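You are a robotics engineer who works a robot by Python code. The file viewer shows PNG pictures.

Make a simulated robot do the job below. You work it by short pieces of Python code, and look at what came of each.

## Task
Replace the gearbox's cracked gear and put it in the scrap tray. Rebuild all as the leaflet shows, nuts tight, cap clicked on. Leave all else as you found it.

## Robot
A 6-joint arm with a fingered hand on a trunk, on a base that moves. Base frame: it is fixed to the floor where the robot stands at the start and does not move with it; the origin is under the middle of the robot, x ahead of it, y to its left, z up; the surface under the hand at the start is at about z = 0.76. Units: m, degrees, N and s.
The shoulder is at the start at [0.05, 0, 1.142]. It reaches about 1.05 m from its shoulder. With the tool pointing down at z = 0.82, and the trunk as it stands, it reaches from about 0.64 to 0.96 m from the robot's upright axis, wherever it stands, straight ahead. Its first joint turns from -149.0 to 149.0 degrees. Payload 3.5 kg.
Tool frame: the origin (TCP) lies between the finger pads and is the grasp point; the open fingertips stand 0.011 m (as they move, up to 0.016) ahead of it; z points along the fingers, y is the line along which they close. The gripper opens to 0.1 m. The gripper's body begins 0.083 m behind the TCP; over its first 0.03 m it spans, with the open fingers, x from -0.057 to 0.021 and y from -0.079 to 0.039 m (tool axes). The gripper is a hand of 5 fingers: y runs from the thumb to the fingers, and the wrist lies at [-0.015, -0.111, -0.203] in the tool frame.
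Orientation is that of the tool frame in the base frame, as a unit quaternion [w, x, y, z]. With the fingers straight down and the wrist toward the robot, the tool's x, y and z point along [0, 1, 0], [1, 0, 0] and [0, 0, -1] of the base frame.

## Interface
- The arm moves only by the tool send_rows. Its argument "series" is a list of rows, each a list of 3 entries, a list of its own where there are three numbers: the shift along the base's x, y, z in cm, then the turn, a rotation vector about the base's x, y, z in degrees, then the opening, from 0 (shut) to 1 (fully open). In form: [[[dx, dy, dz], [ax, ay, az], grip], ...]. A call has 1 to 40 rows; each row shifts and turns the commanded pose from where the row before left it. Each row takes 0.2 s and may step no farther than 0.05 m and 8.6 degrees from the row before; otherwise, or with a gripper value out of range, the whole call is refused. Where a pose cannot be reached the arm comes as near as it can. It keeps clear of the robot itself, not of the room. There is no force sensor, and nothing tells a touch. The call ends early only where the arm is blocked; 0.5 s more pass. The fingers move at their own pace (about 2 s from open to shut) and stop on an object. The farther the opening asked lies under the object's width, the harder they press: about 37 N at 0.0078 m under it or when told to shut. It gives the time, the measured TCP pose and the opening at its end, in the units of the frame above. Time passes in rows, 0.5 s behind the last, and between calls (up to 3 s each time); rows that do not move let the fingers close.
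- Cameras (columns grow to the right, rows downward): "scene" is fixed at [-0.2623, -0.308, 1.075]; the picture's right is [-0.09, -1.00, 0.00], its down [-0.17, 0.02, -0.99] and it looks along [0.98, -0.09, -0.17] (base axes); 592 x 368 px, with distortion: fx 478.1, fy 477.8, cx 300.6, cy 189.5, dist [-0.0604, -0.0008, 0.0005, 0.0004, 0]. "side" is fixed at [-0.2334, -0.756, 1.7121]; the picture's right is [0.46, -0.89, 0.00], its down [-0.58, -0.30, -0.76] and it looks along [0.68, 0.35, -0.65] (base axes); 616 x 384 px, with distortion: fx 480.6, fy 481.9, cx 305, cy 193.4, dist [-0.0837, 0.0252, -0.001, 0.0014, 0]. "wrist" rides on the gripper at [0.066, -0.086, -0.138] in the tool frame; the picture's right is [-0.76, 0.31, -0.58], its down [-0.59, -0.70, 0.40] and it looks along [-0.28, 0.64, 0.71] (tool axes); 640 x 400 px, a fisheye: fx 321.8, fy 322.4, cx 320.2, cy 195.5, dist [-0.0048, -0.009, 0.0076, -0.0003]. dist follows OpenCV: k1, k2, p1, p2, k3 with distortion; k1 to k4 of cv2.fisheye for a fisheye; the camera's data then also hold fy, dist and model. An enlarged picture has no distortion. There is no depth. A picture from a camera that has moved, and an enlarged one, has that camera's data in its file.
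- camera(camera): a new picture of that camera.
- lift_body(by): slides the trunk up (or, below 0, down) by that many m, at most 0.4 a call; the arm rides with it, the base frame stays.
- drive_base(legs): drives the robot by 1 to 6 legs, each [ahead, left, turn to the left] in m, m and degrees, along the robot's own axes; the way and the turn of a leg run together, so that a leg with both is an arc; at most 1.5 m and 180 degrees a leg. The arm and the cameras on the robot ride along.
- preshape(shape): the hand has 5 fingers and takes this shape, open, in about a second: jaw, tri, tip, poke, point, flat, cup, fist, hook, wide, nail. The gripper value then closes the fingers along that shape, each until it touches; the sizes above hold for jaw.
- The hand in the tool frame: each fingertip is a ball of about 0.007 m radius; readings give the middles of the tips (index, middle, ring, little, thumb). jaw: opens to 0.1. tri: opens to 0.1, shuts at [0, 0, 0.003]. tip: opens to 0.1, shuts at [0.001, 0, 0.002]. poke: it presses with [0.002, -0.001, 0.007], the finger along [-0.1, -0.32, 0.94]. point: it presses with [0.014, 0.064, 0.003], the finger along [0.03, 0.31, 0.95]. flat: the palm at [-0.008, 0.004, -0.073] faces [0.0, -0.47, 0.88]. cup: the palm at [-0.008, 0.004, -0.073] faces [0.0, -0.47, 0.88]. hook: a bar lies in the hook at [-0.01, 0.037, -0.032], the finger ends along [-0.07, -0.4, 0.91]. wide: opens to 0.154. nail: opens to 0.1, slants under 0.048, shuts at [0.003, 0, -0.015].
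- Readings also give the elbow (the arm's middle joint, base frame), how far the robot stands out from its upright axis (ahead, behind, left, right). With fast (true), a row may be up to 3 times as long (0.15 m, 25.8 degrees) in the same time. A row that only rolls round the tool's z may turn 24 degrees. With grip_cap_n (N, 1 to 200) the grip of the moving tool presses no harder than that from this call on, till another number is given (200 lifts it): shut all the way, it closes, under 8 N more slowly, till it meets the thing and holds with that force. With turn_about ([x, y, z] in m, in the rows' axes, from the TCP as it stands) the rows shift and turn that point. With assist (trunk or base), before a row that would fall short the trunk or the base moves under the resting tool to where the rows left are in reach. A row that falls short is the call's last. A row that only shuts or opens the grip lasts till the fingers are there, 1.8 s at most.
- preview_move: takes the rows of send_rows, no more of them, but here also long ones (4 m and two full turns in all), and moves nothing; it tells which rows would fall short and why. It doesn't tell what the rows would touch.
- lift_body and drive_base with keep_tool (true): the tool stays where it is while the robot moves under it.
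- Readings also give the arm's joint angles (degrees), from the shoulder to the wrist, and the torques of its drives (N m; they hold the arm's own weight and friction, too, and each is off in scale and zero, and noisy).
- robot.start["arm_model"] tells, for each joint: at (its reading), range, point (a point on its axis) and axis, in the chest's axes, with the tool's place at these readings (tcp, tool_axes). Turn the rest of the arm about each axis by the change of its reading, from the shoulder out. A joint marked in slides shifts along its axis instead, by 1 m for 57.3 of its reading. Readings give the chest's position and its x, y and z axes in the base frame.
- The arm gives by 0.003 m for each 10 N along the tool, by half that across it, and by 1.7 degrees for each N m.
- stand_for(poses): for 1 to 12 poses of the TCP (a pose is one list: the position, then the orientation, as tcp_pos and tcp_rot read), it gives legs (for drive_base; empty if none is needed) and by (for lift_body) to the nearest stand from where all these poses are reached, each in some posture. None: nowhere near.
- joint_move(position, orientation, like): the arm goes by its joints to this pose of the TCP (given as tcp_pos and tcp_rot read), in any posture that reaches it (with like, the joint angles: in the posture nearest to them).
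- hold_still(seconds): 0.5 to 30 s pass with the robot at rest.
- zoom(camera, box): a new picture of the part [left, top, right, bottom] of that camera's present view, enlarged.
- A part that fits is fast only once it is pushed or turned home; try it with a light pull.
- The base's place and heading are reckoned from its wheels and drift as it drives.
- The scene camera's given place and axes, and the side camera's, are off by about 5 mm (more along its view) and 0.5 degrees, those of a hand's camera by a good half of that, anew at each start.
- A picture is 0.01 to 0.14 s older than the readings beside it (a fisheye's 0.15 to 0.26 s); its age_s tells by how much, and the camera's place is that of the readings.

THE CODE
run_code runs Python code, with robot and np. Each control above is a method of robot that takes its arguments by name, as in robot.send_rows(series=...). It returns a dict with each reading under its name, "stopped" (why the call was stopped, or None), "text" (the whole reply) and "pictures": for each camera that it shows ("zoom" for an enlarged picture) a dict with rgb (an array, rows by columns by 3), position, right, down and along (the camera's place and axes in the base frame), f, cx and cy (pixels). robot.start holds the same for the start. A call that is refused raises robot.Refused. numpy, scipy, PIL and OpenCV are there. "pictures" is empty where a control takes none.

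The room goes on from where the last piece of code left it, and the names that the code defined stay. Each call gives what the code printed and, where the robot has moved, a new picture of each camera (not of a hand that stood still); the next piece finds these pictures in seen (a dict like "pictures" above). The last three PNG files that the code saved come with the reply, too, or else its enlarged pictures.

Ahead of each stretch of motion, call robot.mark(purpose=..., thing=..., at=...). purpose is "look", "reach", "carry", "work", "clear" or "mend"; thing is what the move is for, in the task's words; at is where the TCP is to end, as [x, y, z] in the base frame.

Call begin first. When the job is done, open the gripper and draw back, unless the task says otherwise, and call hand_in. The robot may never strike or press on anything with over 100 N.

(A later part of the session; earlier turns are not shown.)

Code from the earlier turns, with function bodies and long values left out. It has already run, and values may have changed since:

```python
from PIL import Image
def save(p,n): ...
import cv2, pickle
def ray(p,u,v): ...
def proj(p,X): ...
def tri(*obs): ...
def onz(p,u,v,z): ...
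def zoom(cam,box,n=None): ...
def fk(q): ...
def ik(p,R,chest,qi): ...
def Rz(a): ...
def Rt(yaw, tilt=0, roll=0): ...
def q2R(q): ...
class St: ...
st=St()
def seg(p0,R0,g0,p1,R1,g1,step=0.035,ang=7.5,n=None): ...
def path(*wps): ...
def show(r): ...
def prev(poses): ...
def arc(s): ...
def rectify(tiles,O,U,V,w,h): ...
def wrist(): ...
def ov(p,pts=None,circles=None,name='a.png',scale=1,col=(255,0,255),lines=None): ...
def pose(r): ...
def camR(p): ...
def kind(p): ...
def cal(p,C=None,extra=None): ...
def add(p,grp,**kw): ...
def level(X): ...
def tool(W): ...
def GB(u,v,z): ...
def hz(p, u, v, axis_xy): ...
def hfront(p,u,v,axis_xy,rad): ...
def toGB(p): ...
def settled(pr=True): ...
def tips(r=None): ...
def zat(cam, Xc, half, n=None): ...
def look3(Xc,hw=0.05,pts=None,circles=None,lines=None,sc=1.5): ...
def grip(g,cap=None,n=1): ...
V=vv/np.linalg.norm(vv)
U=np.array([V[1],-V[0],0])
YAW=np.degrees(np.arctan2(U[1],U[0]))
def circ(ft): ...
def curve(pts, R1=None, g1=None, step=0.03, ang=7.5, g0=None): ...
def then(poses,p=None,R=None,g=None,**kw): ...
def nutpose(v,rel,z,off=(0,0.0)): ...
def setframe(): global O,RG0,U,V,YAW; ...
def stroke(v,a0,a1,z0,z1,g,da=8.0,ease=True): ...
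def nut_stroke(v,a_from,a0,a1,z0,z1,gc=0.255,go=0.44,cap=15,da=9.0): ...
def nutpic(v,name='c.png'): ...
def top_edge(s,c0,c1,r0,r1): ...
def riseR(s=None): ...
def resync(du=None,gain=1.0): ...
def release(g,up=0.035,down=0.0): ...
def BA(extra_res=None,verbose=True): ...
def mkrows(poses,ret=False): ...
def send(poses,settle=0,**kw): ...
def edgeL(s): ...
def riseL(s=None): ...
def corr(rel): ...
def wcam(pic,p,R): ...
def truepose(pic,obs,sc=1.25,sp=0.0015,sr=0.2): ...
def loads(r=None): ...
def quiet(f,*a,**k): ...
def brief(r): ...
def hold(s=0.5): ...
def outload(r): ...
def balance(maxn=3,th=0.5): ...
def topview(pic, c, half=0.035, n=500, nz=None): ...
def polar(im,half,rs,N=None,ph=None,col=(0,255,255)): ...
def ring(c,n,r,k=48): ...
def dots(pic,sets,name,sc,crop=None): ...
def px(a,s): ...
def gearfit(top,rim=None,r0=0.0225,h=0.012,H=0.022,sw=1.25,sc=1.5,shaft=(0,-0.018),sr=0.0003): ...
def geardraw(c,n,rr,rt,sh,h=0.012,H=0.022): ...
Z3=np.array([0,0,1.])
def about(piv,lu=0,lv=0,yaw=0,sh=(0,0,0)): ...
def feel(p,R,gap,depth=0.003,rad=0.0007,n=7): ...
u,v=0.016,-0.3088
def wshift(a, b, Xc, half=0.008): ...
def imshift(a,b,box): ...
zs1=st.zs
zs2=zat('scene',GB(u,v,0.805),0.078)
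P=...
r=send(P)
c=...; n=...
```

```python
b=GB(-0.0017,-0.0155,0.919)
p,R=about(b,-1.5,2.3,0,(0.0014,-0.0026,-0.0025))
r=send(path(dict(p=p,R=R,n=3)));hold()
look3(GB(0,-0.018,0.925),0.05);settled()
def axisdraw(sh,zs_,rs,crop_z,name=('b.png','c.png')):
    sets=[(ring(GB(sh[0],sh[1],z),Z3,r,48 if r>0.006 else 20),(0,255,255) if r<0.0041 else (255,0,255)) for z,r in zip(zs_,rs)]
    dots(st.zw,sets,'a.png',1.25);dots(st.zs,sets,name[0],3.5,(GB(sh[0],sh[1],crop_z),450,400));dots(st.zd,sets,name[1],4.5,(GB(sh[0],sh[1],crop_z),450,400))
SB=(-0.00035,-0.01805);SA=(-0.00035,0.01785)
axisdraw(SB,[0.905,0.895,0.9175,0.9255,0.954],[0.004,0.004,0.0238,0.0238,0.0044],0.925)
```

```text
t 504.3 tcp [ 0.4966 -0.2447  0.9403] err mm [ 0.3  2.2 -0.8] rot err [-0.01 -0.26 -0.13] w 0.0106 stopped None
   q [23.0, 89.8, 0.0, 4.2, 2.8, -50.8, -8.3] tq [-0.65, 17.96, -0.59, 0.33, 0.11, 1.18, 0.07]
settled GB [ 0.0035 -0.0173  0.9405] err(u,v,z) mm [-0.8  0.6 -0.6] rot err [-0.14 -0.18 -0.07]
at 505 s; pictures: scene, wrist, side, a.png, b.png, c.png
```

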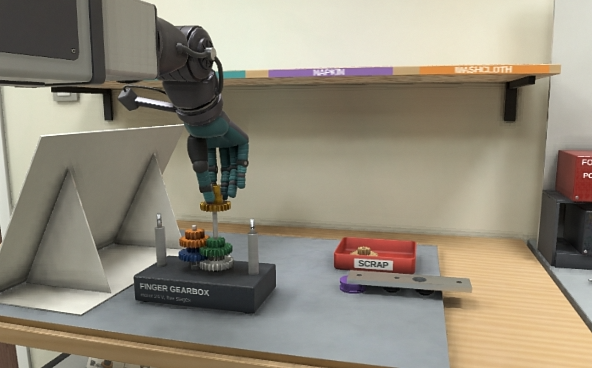

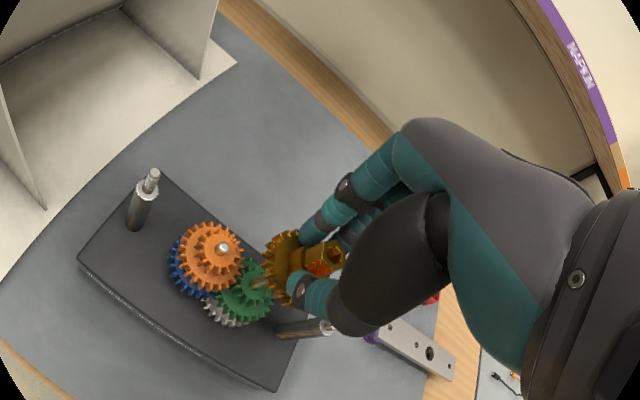

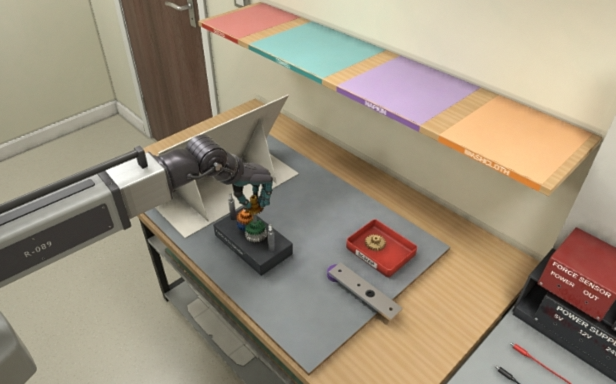

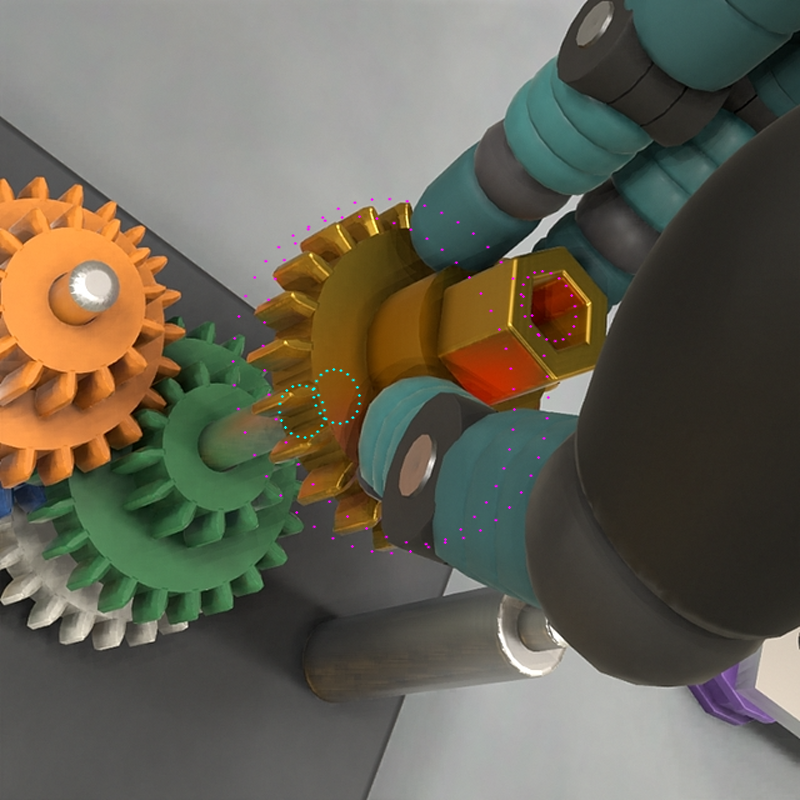

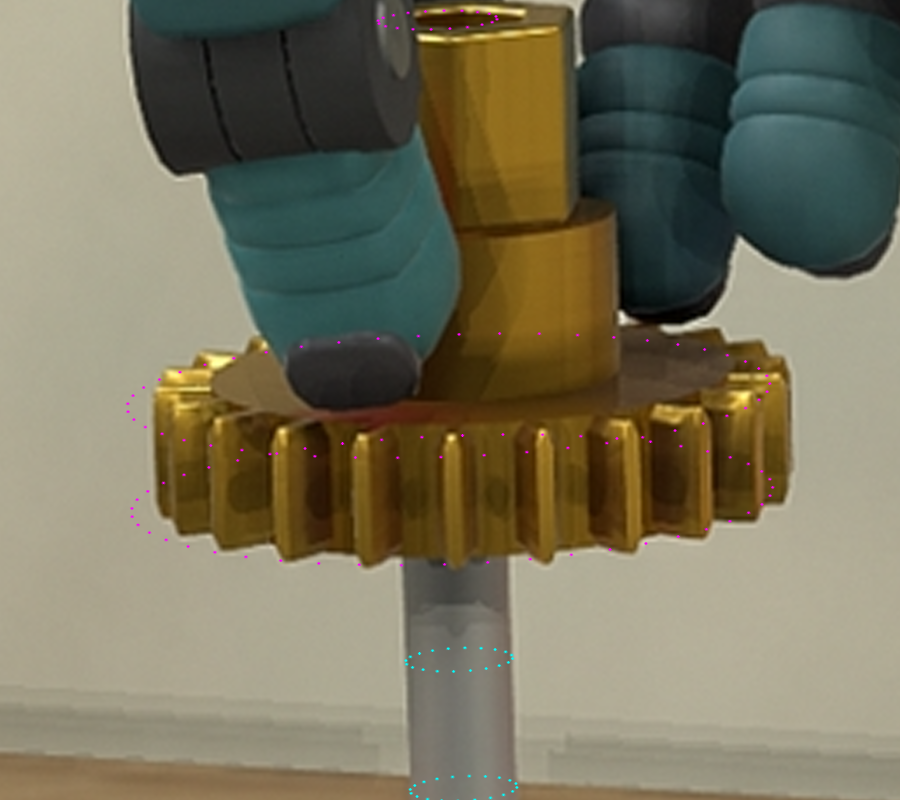

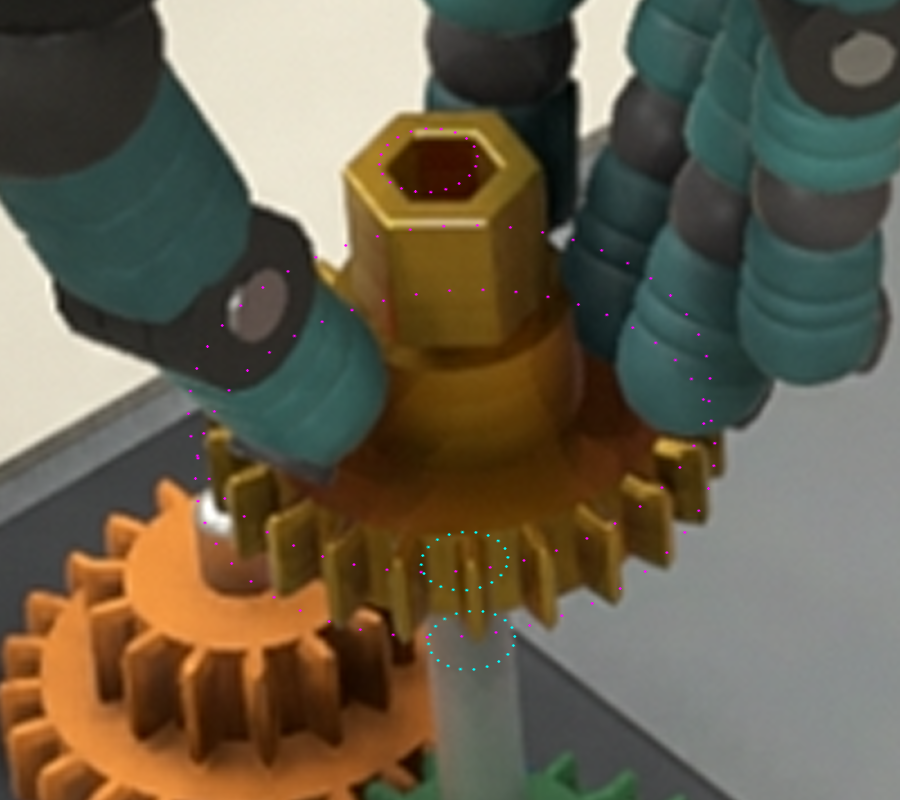

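```python
p=st.p+0.0002*U+0.0018*V
r=send(feel(p,st.R,0.0014,depth=0.0036,rad=0.0007));brief(r);hold()
look3(GB(0,-0.018,0.925),0.05);settled()
axisdraw(SB,[0.905,0.895,0.9125,0.9205,0.949],[0.004,0.004,0.0238,0.0238,0.0044],0.925)
```

```text
t 507.0 tcp [ 0.4975 -0.2454  0.9368] err mm [ 0.4 -0.1  0.7] rot err [ 0.01 -0.1  -0.04] w 0.0105 stopped None
   q [22.8, 89.4, 0.0, 4.3, 2.7, -50.5, -8.1] tq [-0.73, 18.08, -0.71, 1.5, 0.07, 1.57, 0.08]
t 507.0 w 0.0105 y [ 10.7   9.6   3.2   5.3 -19.6] x [  7.4 -12.5   0.4] z [3.1 4.7 1.  2.9] c [-1.8 -3.1] R 16.6   push on hand: out -1.6 N, left -0.1 N, J2 18.1
settled GB [ 0.005  -0.0149  0.9367] err(u,v,z) mm [0.5 1.3 0.6] rot err [-0.14 -0.05 -0.04]
at 508 s; pictures: scene, wrist, side, a.png, b.png, c.png
```

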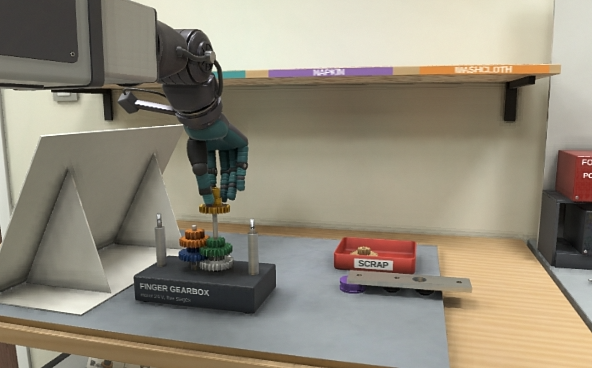

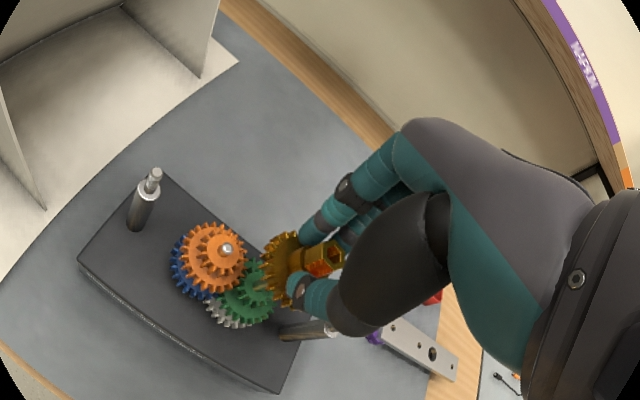

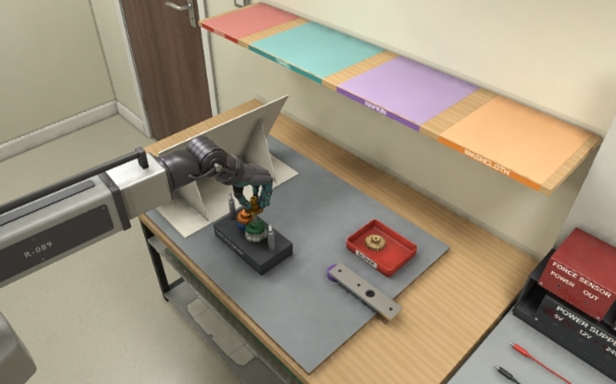

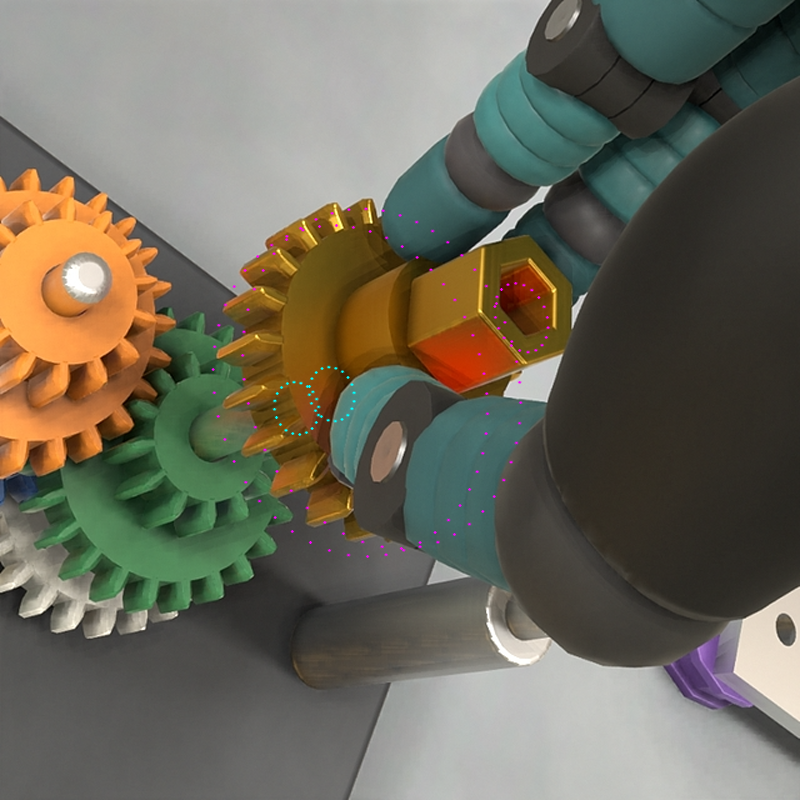

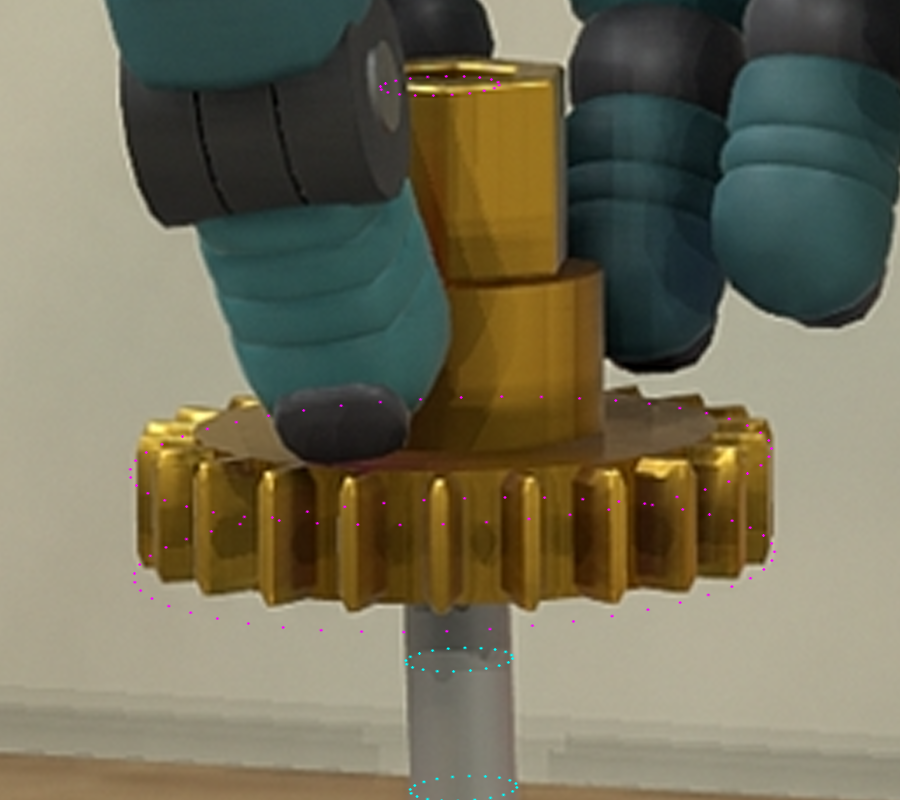

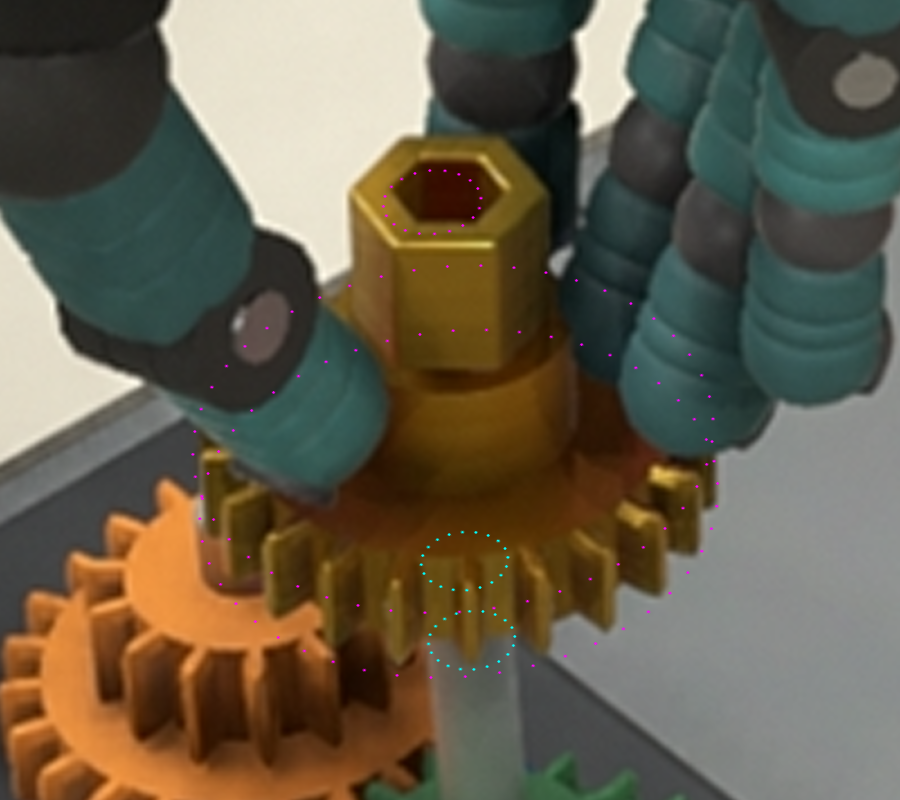

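```python
p=st.p-0.0008*U+0.0001*V
r=send(path(dict(p=p-[0,0,0.001],n=1),dict(p=p-[0,0,0.009],step=0.003)));brief(r)
if r['joint torques'][1]>15.5:
    r=send(path(dict(p=p-[0,0,0.030],step=0.005)));brief(r)
hold()
look3(GB(0,-0.012,0.89),0.05,circles=[(GB(0,-0.018,0.92),0.0043),(GB(0,-0.018,0.8925),0.0193)]);settled()
b=topview(st.zw,GB(0,-0.018,0.8925),0.032,700)
Image.fromarray(polar(b,0.032,[0.030],22,5.4)).save('c.png')
```

```text
t 508.8 tcp [ 0.4968 -0.2442  0.9271] err mm [0.4 0.7 0. ] rot err [ 0.01 -0.1  -0.04] w 0.0105 stopped None
   q [22.8, 88.3, 0.0, 4.3, 2.7, -49.4, -8.1] tq [-0.85, 17.91, -0.79, 1.12, 0.13, 1.43, 0.09]
t 508.8 w 0.0105 y [ 10.7   9.6   3.2   5.3 -19.6] x [  7.4 -12.5   0.4] z [3.1 4.7 1.  2.9] c [-1.8 -3.1] R 16.6   push on hand: out -1.7 N, left -0.3 N, J2 17.9
t 510.2 tcp [ 0.4974 -0.2443  0.9063] err mm [1.  0.6 0.2] rot err [ 0.01 -0.1  -0.04] w 0.0077 stopped None
   q [22.8, 86.2, 0.0, 4.4, 2.8, -47.3, -8.3] tq [-0.87, 17.68, -0.81, -0.07, 0.16, 1.44, 0.08]
t 510.2 w 0.0077 y [  9.3   8.9   3.2   5.3 -19.6] x [  6.  -11.7   0.4] z [3.5 5.3 1.  2.9] c [-2.6 -4. ] R 15.8   push on hand: out -1.4 N, left -0.3 N, J2 17.7
settled GB [ 0.0035 -0.0162  0.9061] err(u,v,z) mm [-0.2 -0.2  0. ] rot err [-0.17 -0.03 -0.12]
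at 511 s; pictures: scene, wrist, side, a.png, b.png, c.png
```

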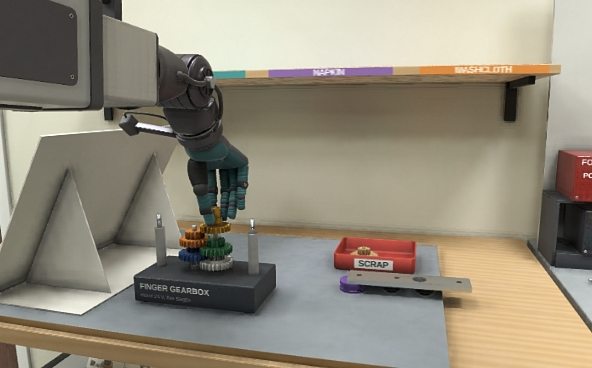

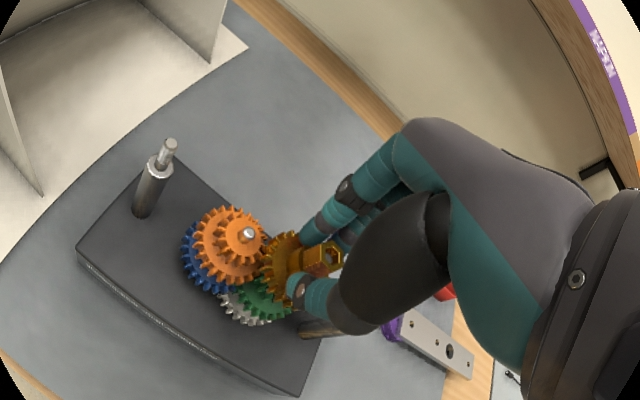

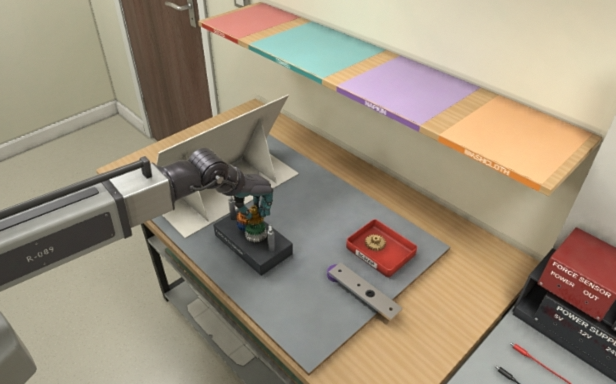

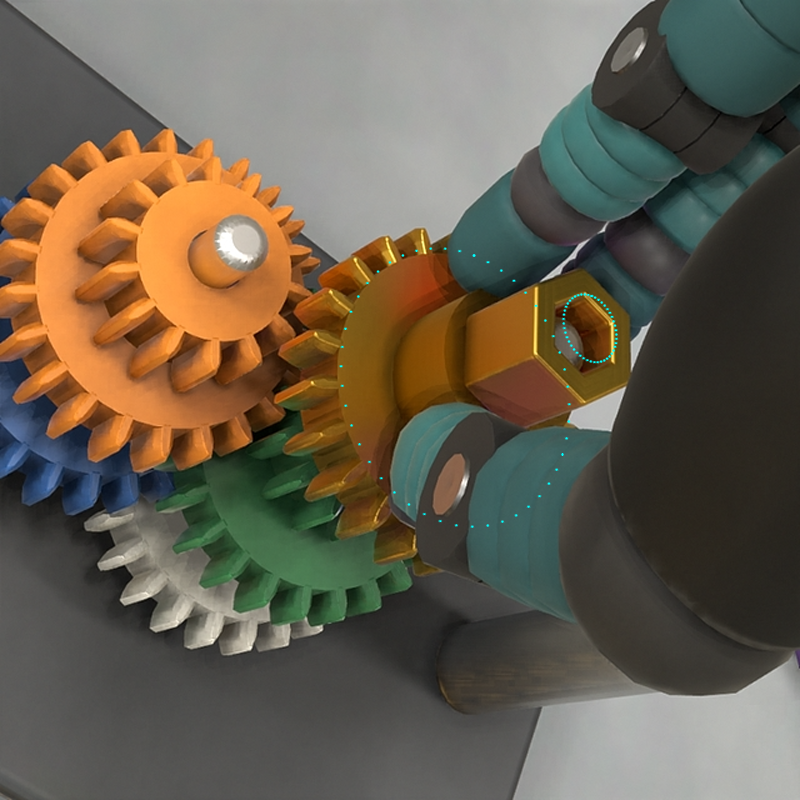

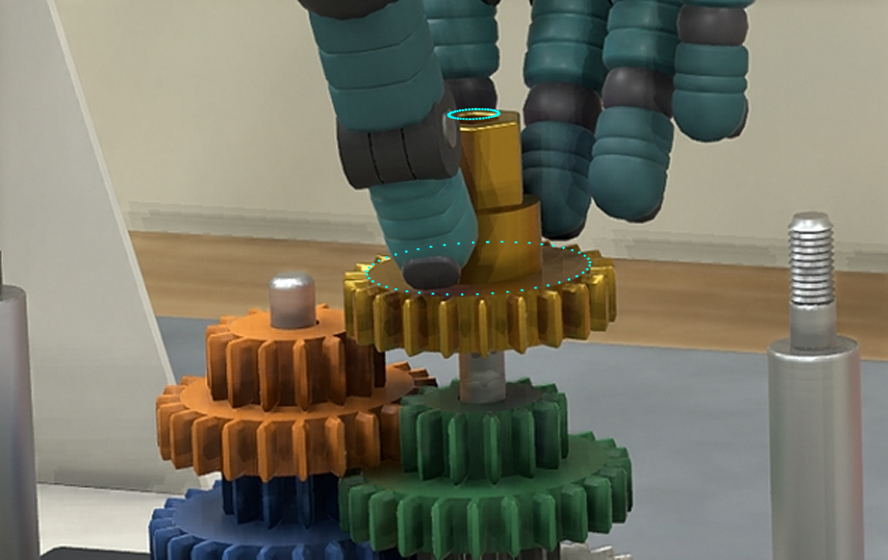

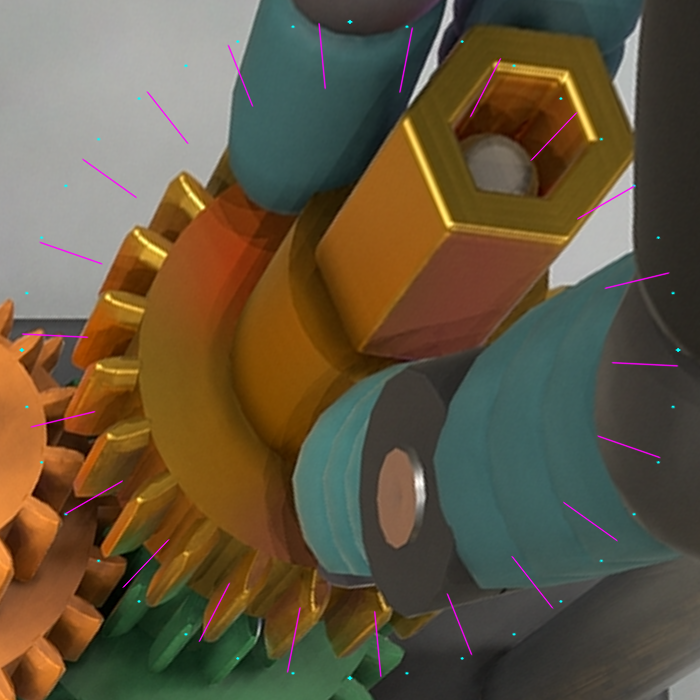

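```python
p,R=about(GB(0,-0.018,0.88),0,0,-3,(-0.0003,0,-0.0015))
r=send(path(dict(p=p,R=R,n=1),dict(p=p-[0,0,0.0115],step=0.003)));brief(r);hold()
look3(GB(0,-0.005,0.88),0.05,circles=[(GB(0,-0.018,0.9062),0.0043),(GB(0,-0.018,0.8787),0.0193)]);settled()
```

```text
t 512.0 tcp [ 0.4963 -0.2434  0.9   ] err mm [0.2 1.6 6.9] rot err [-0.22 -0.21  0.  ] w 0.0052 stopped None
   q [22.2, 85.4, 0.0, 4.3, -0.2, -46.3, -3.5] tq [-1.28, 7.5, -0.71, 2.71, -0.15, -0.04, 0.02]
t 512.0 w 0.0052 y [  7.1   4.8   0.9   1.8 -12.4] x [  6.7 -12.4   0.2] z [2.2 3.9 1.4 0.7] c [-2.  -0.8] R 11.8   push on hand: out -4.5 N, left -0.9 N, J2 7.5
settled GB [ 0.0017 -0.016   0.9001] err(u,v,z) mm [-1.7  0.3  7. ] rot err [-0.15  0.03  0.03]
at 513 s; pictures: scene, wrist, side, a.png, b.png, c.png
```

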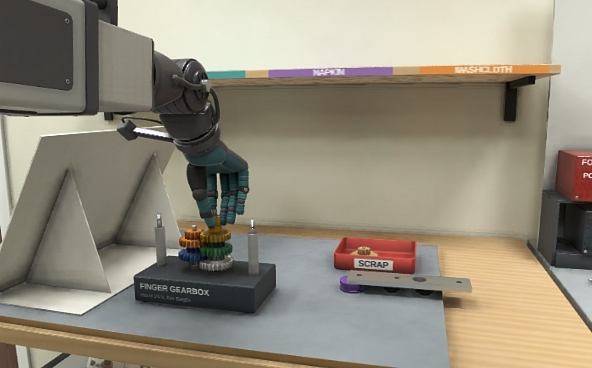

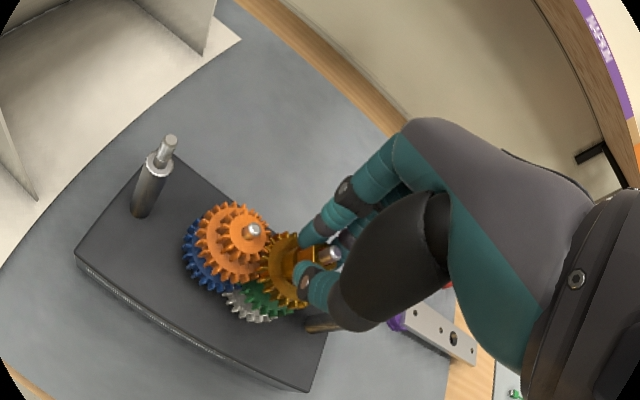

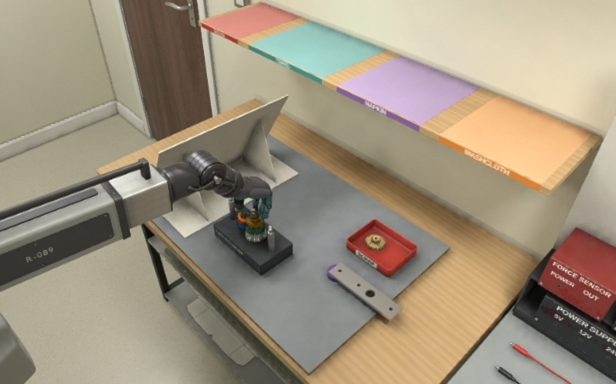

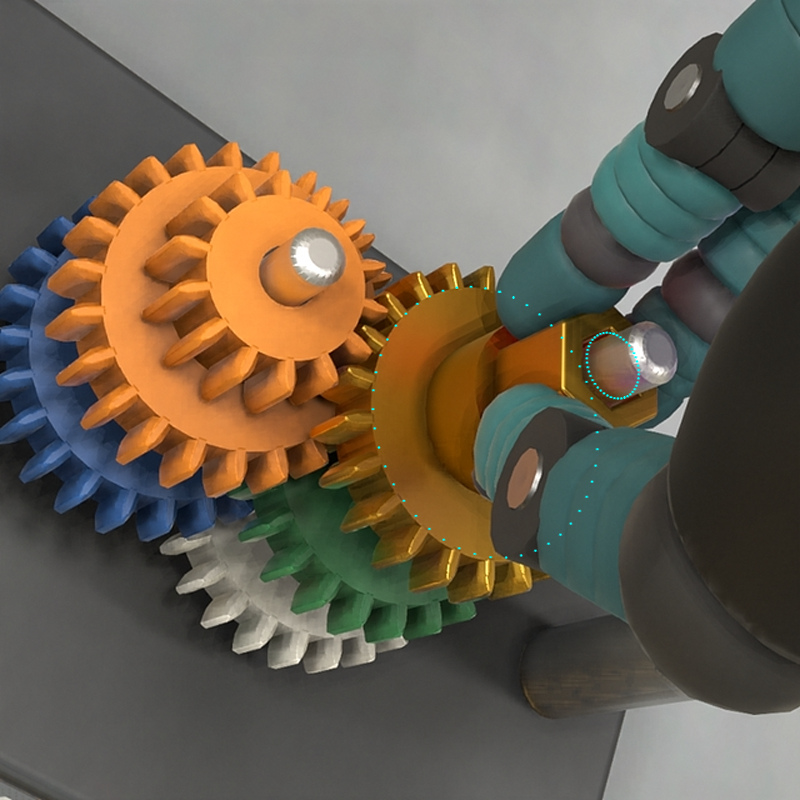

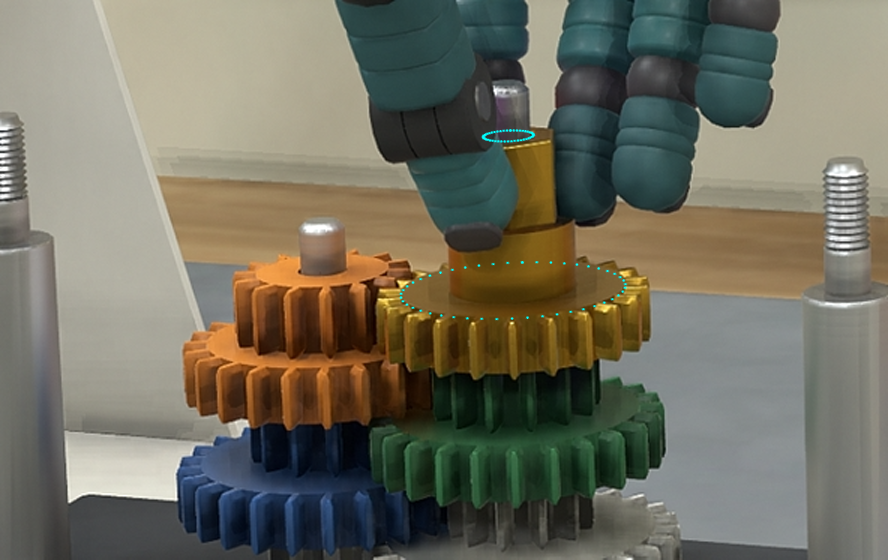

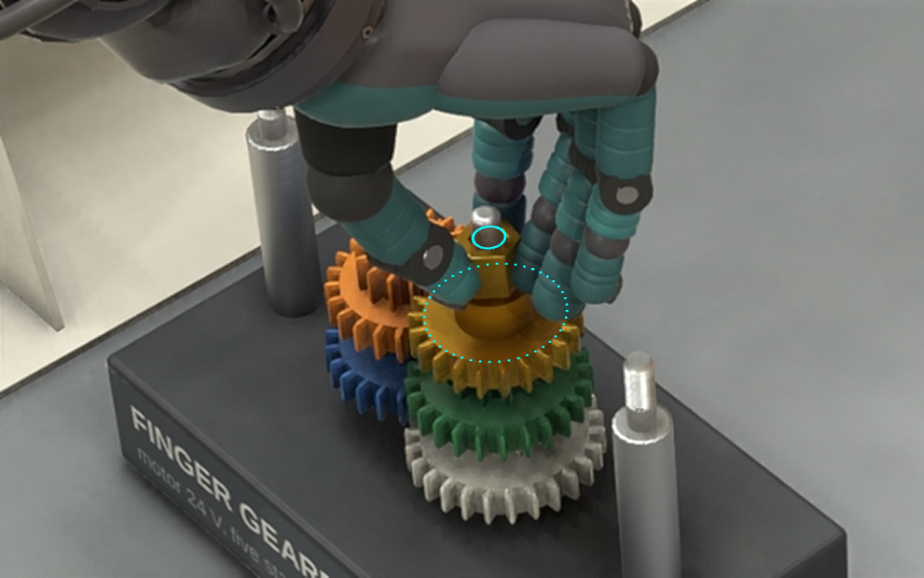

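```python
robot.mark(purpose='clear',thing='yellow gear',at=list(np.r_[st.p[:2],0.94]))
r=send([(st.p+[0,0,0.009],st.R,st.g),(st.p+[0,0,0.010],st.R,0.36)]);brief(r)
r=send(path(dict(p=np.r_[st.p[:2],0.945],g=0.5,step=0.016)));hold()
look3(GB(0,0.0,0.865),0.05,circles=[(GB(0,-0.018,0.9062),0.0043),(GB(0,-0.018,0.8787),0.0193),(GB(0,0.018,0.8797),0.0043)]);settled()
p0=GB(0.09,-0.314,0.797)
zs=zat('scene',p0,0.12);zd=zat('side',p0,0.125)
def plate_sets(c,yaw=0,R=None):
    R=Rz(YAW+yaw) if R is None else R
    S_=[(ring(c+R@[0,y,0],R[:,2],r,24),(255,0,255)) for y,r in [(0.08,0.0045),(0.018,0.0045),(-0.018,0.0115),(-0.08,0.0045)]]
    t=np.linspace(0,1,30)[:,None];K=np.array([[0.0215,0.098,0],[-0.0215,0.098,0],[-0.0215,-0.098,0],[0.0215,-0.098,0]])
    S_+=[(c+(K[i]*(1-t)+K[(i+1)%4]*t)@R.T,(0,255,255)) for i in range(4)]
    return S_
dots(zs,plate_sets(p0),'a.png',1.5);dots(zd,plate_sets(p0),'c.png',1.5)
```

```text
t 513.4 tcp [ 0.4964 -0.2451  0.9033] err mm [ 0.3 -0.1  0.2] rot err [ 0.03 -0.17  0.  ] w 0.007 stopped None
   q [22.2, 86.0, 0.0, 4.3, -0.1, -46.8, -3.6] tq [-1.12, 17.44, -0.73, -1.36, 0.03, 1.04, 0.09]
t 513.4 w 0.007 y [  8.9   7.4   2.2   3.4 -15.9] x [  5.8 -11.7   0.6] z [0.9 4.1 0.9 2.5] c [-2.  -2.4] R 13.8   push on hand: out -0.2 N, left -0.7 N, J2 17.4
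t 514.5 tcp [ 0.497  -0.2436  0.9468] err mm [0.9 1.4 1.8] rot err [-0.06 -0.24  0.  ] w 0.0355 stopped None
   q [22.2, 90.3, 0.0, 4.2, -0.1, -51.2, -3.6] tq [-1.4, 16.52, -0.64, 0.27, -0.03, 1.0, 0.11]
settled GB [ 0.0026 -0.0156  0.9453] err(u,v,z) mm [-0.9  0.6  0.3] rot err [-0.07 -0.1   0.04]
at 515 s; pictures: scene, wrist, side, b.png, a.png, c.png
```

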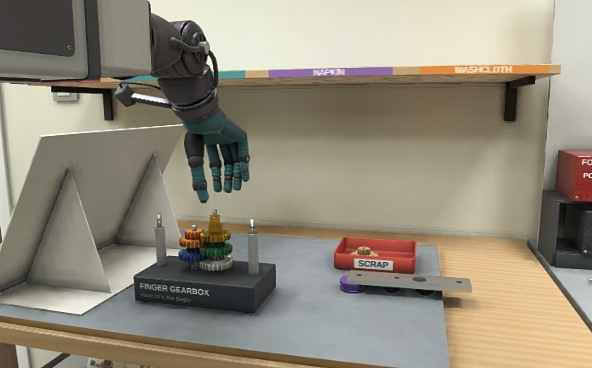

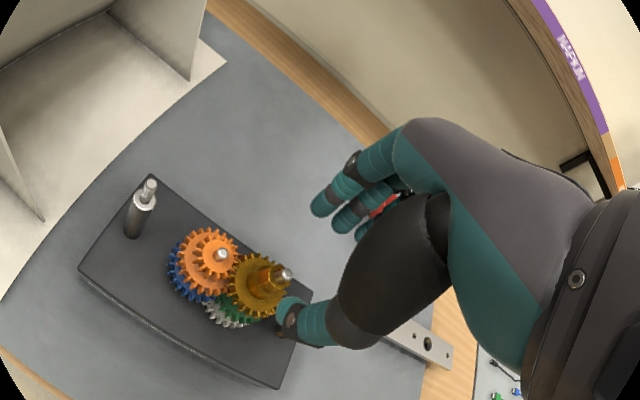

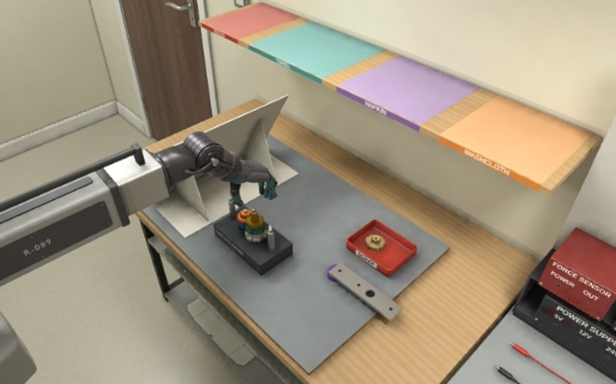

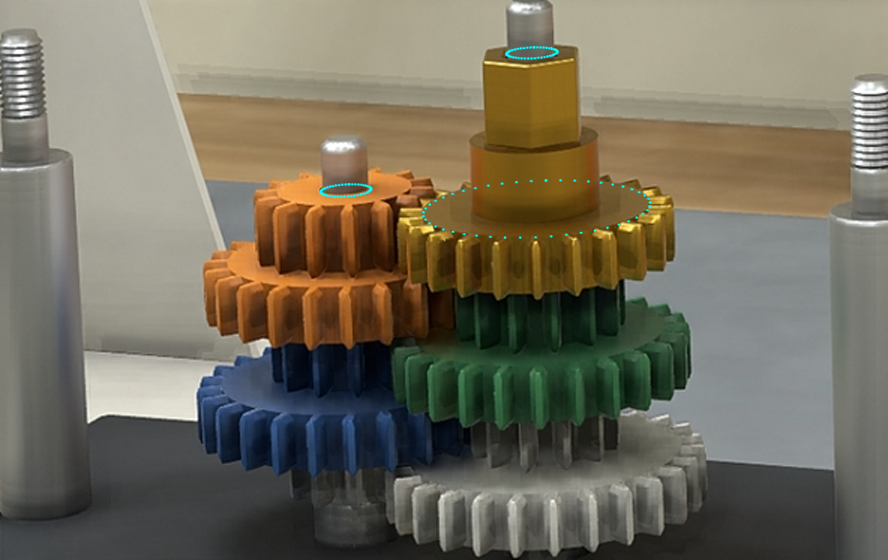

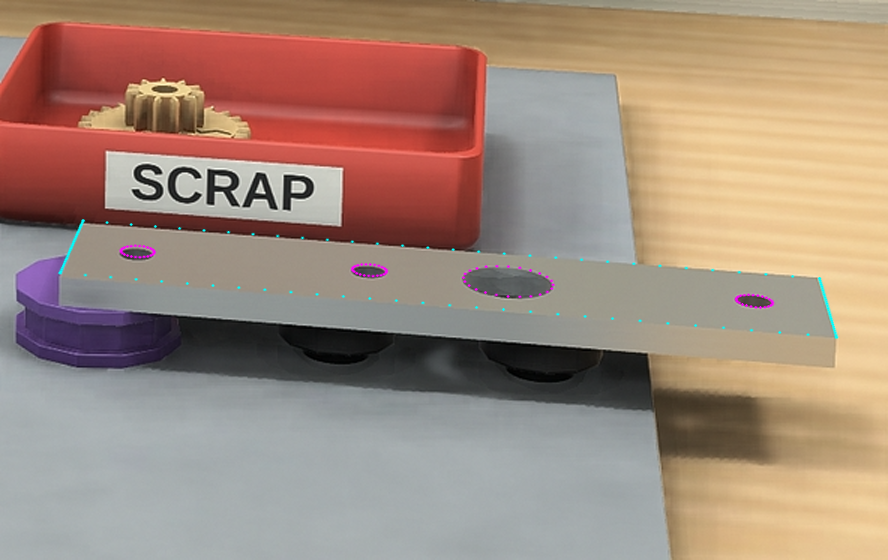

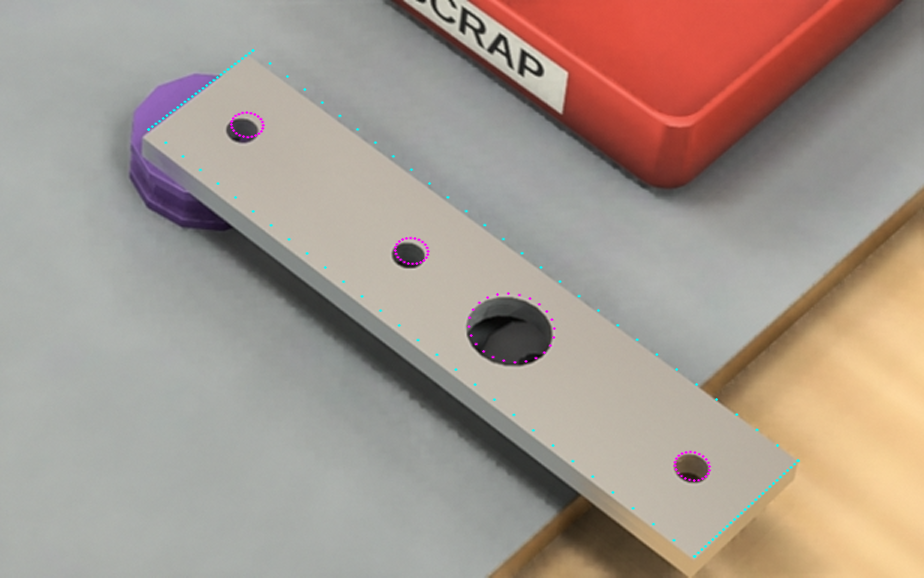

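```python
robot.mark(purpose='reach',thing='plate',at=list(GB(0.0895,-0.3135,0.7955)))
r=robot.preshape(shape='tri');st.r=r;st.g=1.0
RP=Rt(YAW+0.6,tilt=2)
P=curve([GB(0.02,-0.10,0.955),GB(0.07,-0.25,0.93),GB(0.0895,-0.3135,0.88),GB(0.0895,-0.3135,0.818)],R1=RP,g1=0.56,step=0.038)
print(np.array([toGB(p[0]) for p in P]).round(3))
r=send(P);hold();settled()
p0=GB(0.089,-0.314,0.797)
st.zw=zat('wrist',p0+0.03*V,0.085);dots(st.zw,plate_sets(p0,0.6),'a.png',1.25)
```

```text
[[ 0.007 -0.034  0.947]
 [ 0.011 -0.057  0.95 ]
 [ 0.018 -0.085  0.951]
 [ 0.026 -0.115  0.95 ]
 [ 0.036 -0.148  0.947]
 [ 0.048 -0.183  0.941]
 [ 0.059 -0.217  0.934]
 [ 0.07  -0.25   0.923]
 [ 0.079 -0.279  0.907]
 [ 0.086 -0.301  0.885]
 [ 0.089 -0.313  0.86 ]
 [ 0.09  -0.314  0.836]
 [ 0.09  -0.314  0.818]]
t 519.6 tcp [ 0.4773 -0.553   0.8181] err mm [-1.   0.9  0.1] rot err [-0.06  0.12 -0.13] w 0.0564 stopped None
   q [46.9, 80.2, 0.0, 14.4, 23.5, -47.2, -39.3] tq [-0.84, 20.96, -0.54, -4.72, 0.35, 0.89, 0.09]
settled GB [ 0.0895 -0.3138  0.8177] err(u,v,z) mm [-0.  -0.4 -0.3] rot err [-0.28  0.18 -0.01]
at 520 s; pictures: scene, wrist, side, a.png
```

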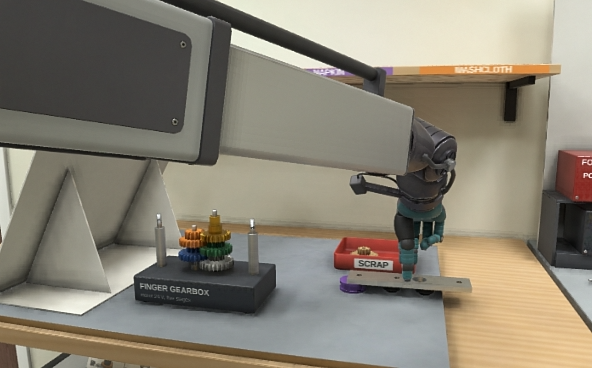

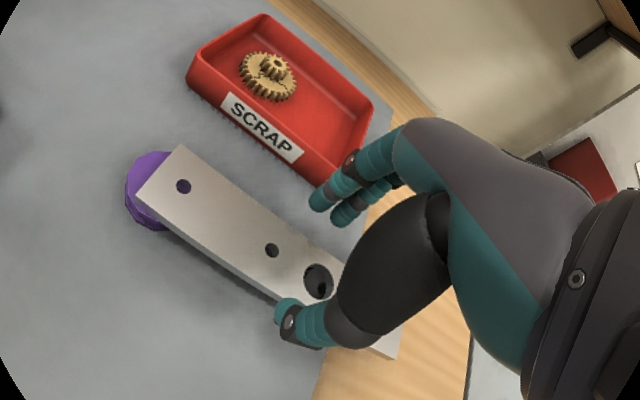

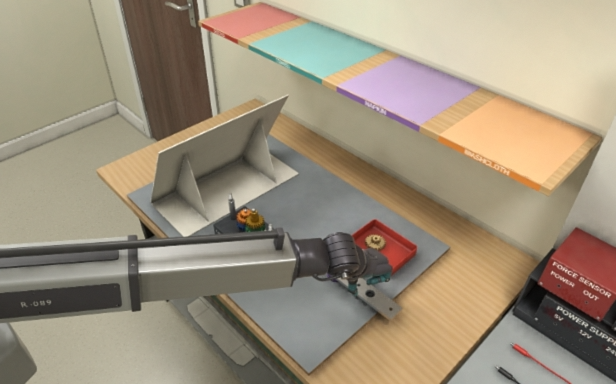

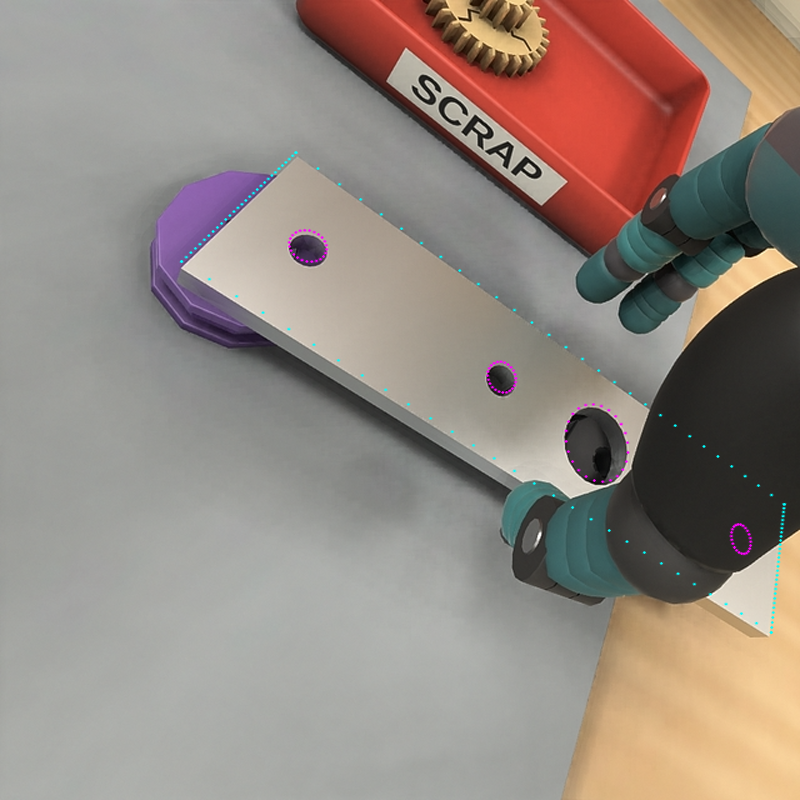

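```python
r=send(path(dict(p=GB(0.0895,-0.3128,0.802),step=0.01),dict(p=GB(0.0895,-0.3128,0.7952),step=0.004)))
r=quiet(grip,0.355,cap=22); brief(r)
robot.mark(purpose='carry',thing='plate',at=list(GB(0.0005,0.001,0.8885)))
r=send(path(dict(p=st.p+[0,0,0.018],step=0.005)));brief(r);hold();settled()
p1=p0+[0,0,0.018]
st.zw=zat('wrist',p1+0.03*V,0.085);dots(st.zw,plate_sets(p1,0.6),'a.png',1.25)
zs=zat('scene',p1,0.12);dots(zs,plate_sets(p1,0.6),'b.png',1.5)
```

```text
t 521.3 tcp [ 0.4788 -0.5532  0.7955] err mm [0.3 0.1 0.3] rot err [-0.06  0.12 -0.13] w 0.0564 stopped None
   q [46.8, 78.4, 0.0, 14.7, 24.2, -45.6, -40.2] tq [-0.7, 21.24, -0.72, -4.85, 0.36, 0.84, 0.06]
t 522.8 w 0.0358 y [ 24.7  25.  -19.3 -17.6 -27.5] x [ 8.3 -7.3  0.2] z [  4.2   4.9 -47.6   3. ] c [ 0.  -0.7] R 26.8   push on hand: out 0.4 N, left 0.1 N, J2 21.7
t 524.1 tcp [ 0.4791 -0.5533  0.8141] err mm [ 0.6 -0.   0.9] rot err [-0.12  0.22 -0.13] w 0.0378 stopped None
   q [46.9, 79.9, 0.0, 14.5, 23.6, -46.9, -39.4] tq [-0.89, 22.51, -0.79, -4.67, 0.55, 1.0, 0.02]
t 524.1 w 0.0378 y [ 23.5  25.  -18.9 -16.9 -28.8] x [ 8.6 -7.3  0. ] z [  4.5   4.9 -56.2   2.7] c [-1.8 -1.6] R 27.2   push on hand: out 0.1 N, left -0.4 N, J2 22.5
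settled GB [ 0.0903 -0.3131  0.8134] err(u,v,z) mm [ 0.8 -0.3  0.2] rot err [-0.11  0.2  -0.04]
at 525 s; pictures: scene, wrist, side, a.png, b.png
```

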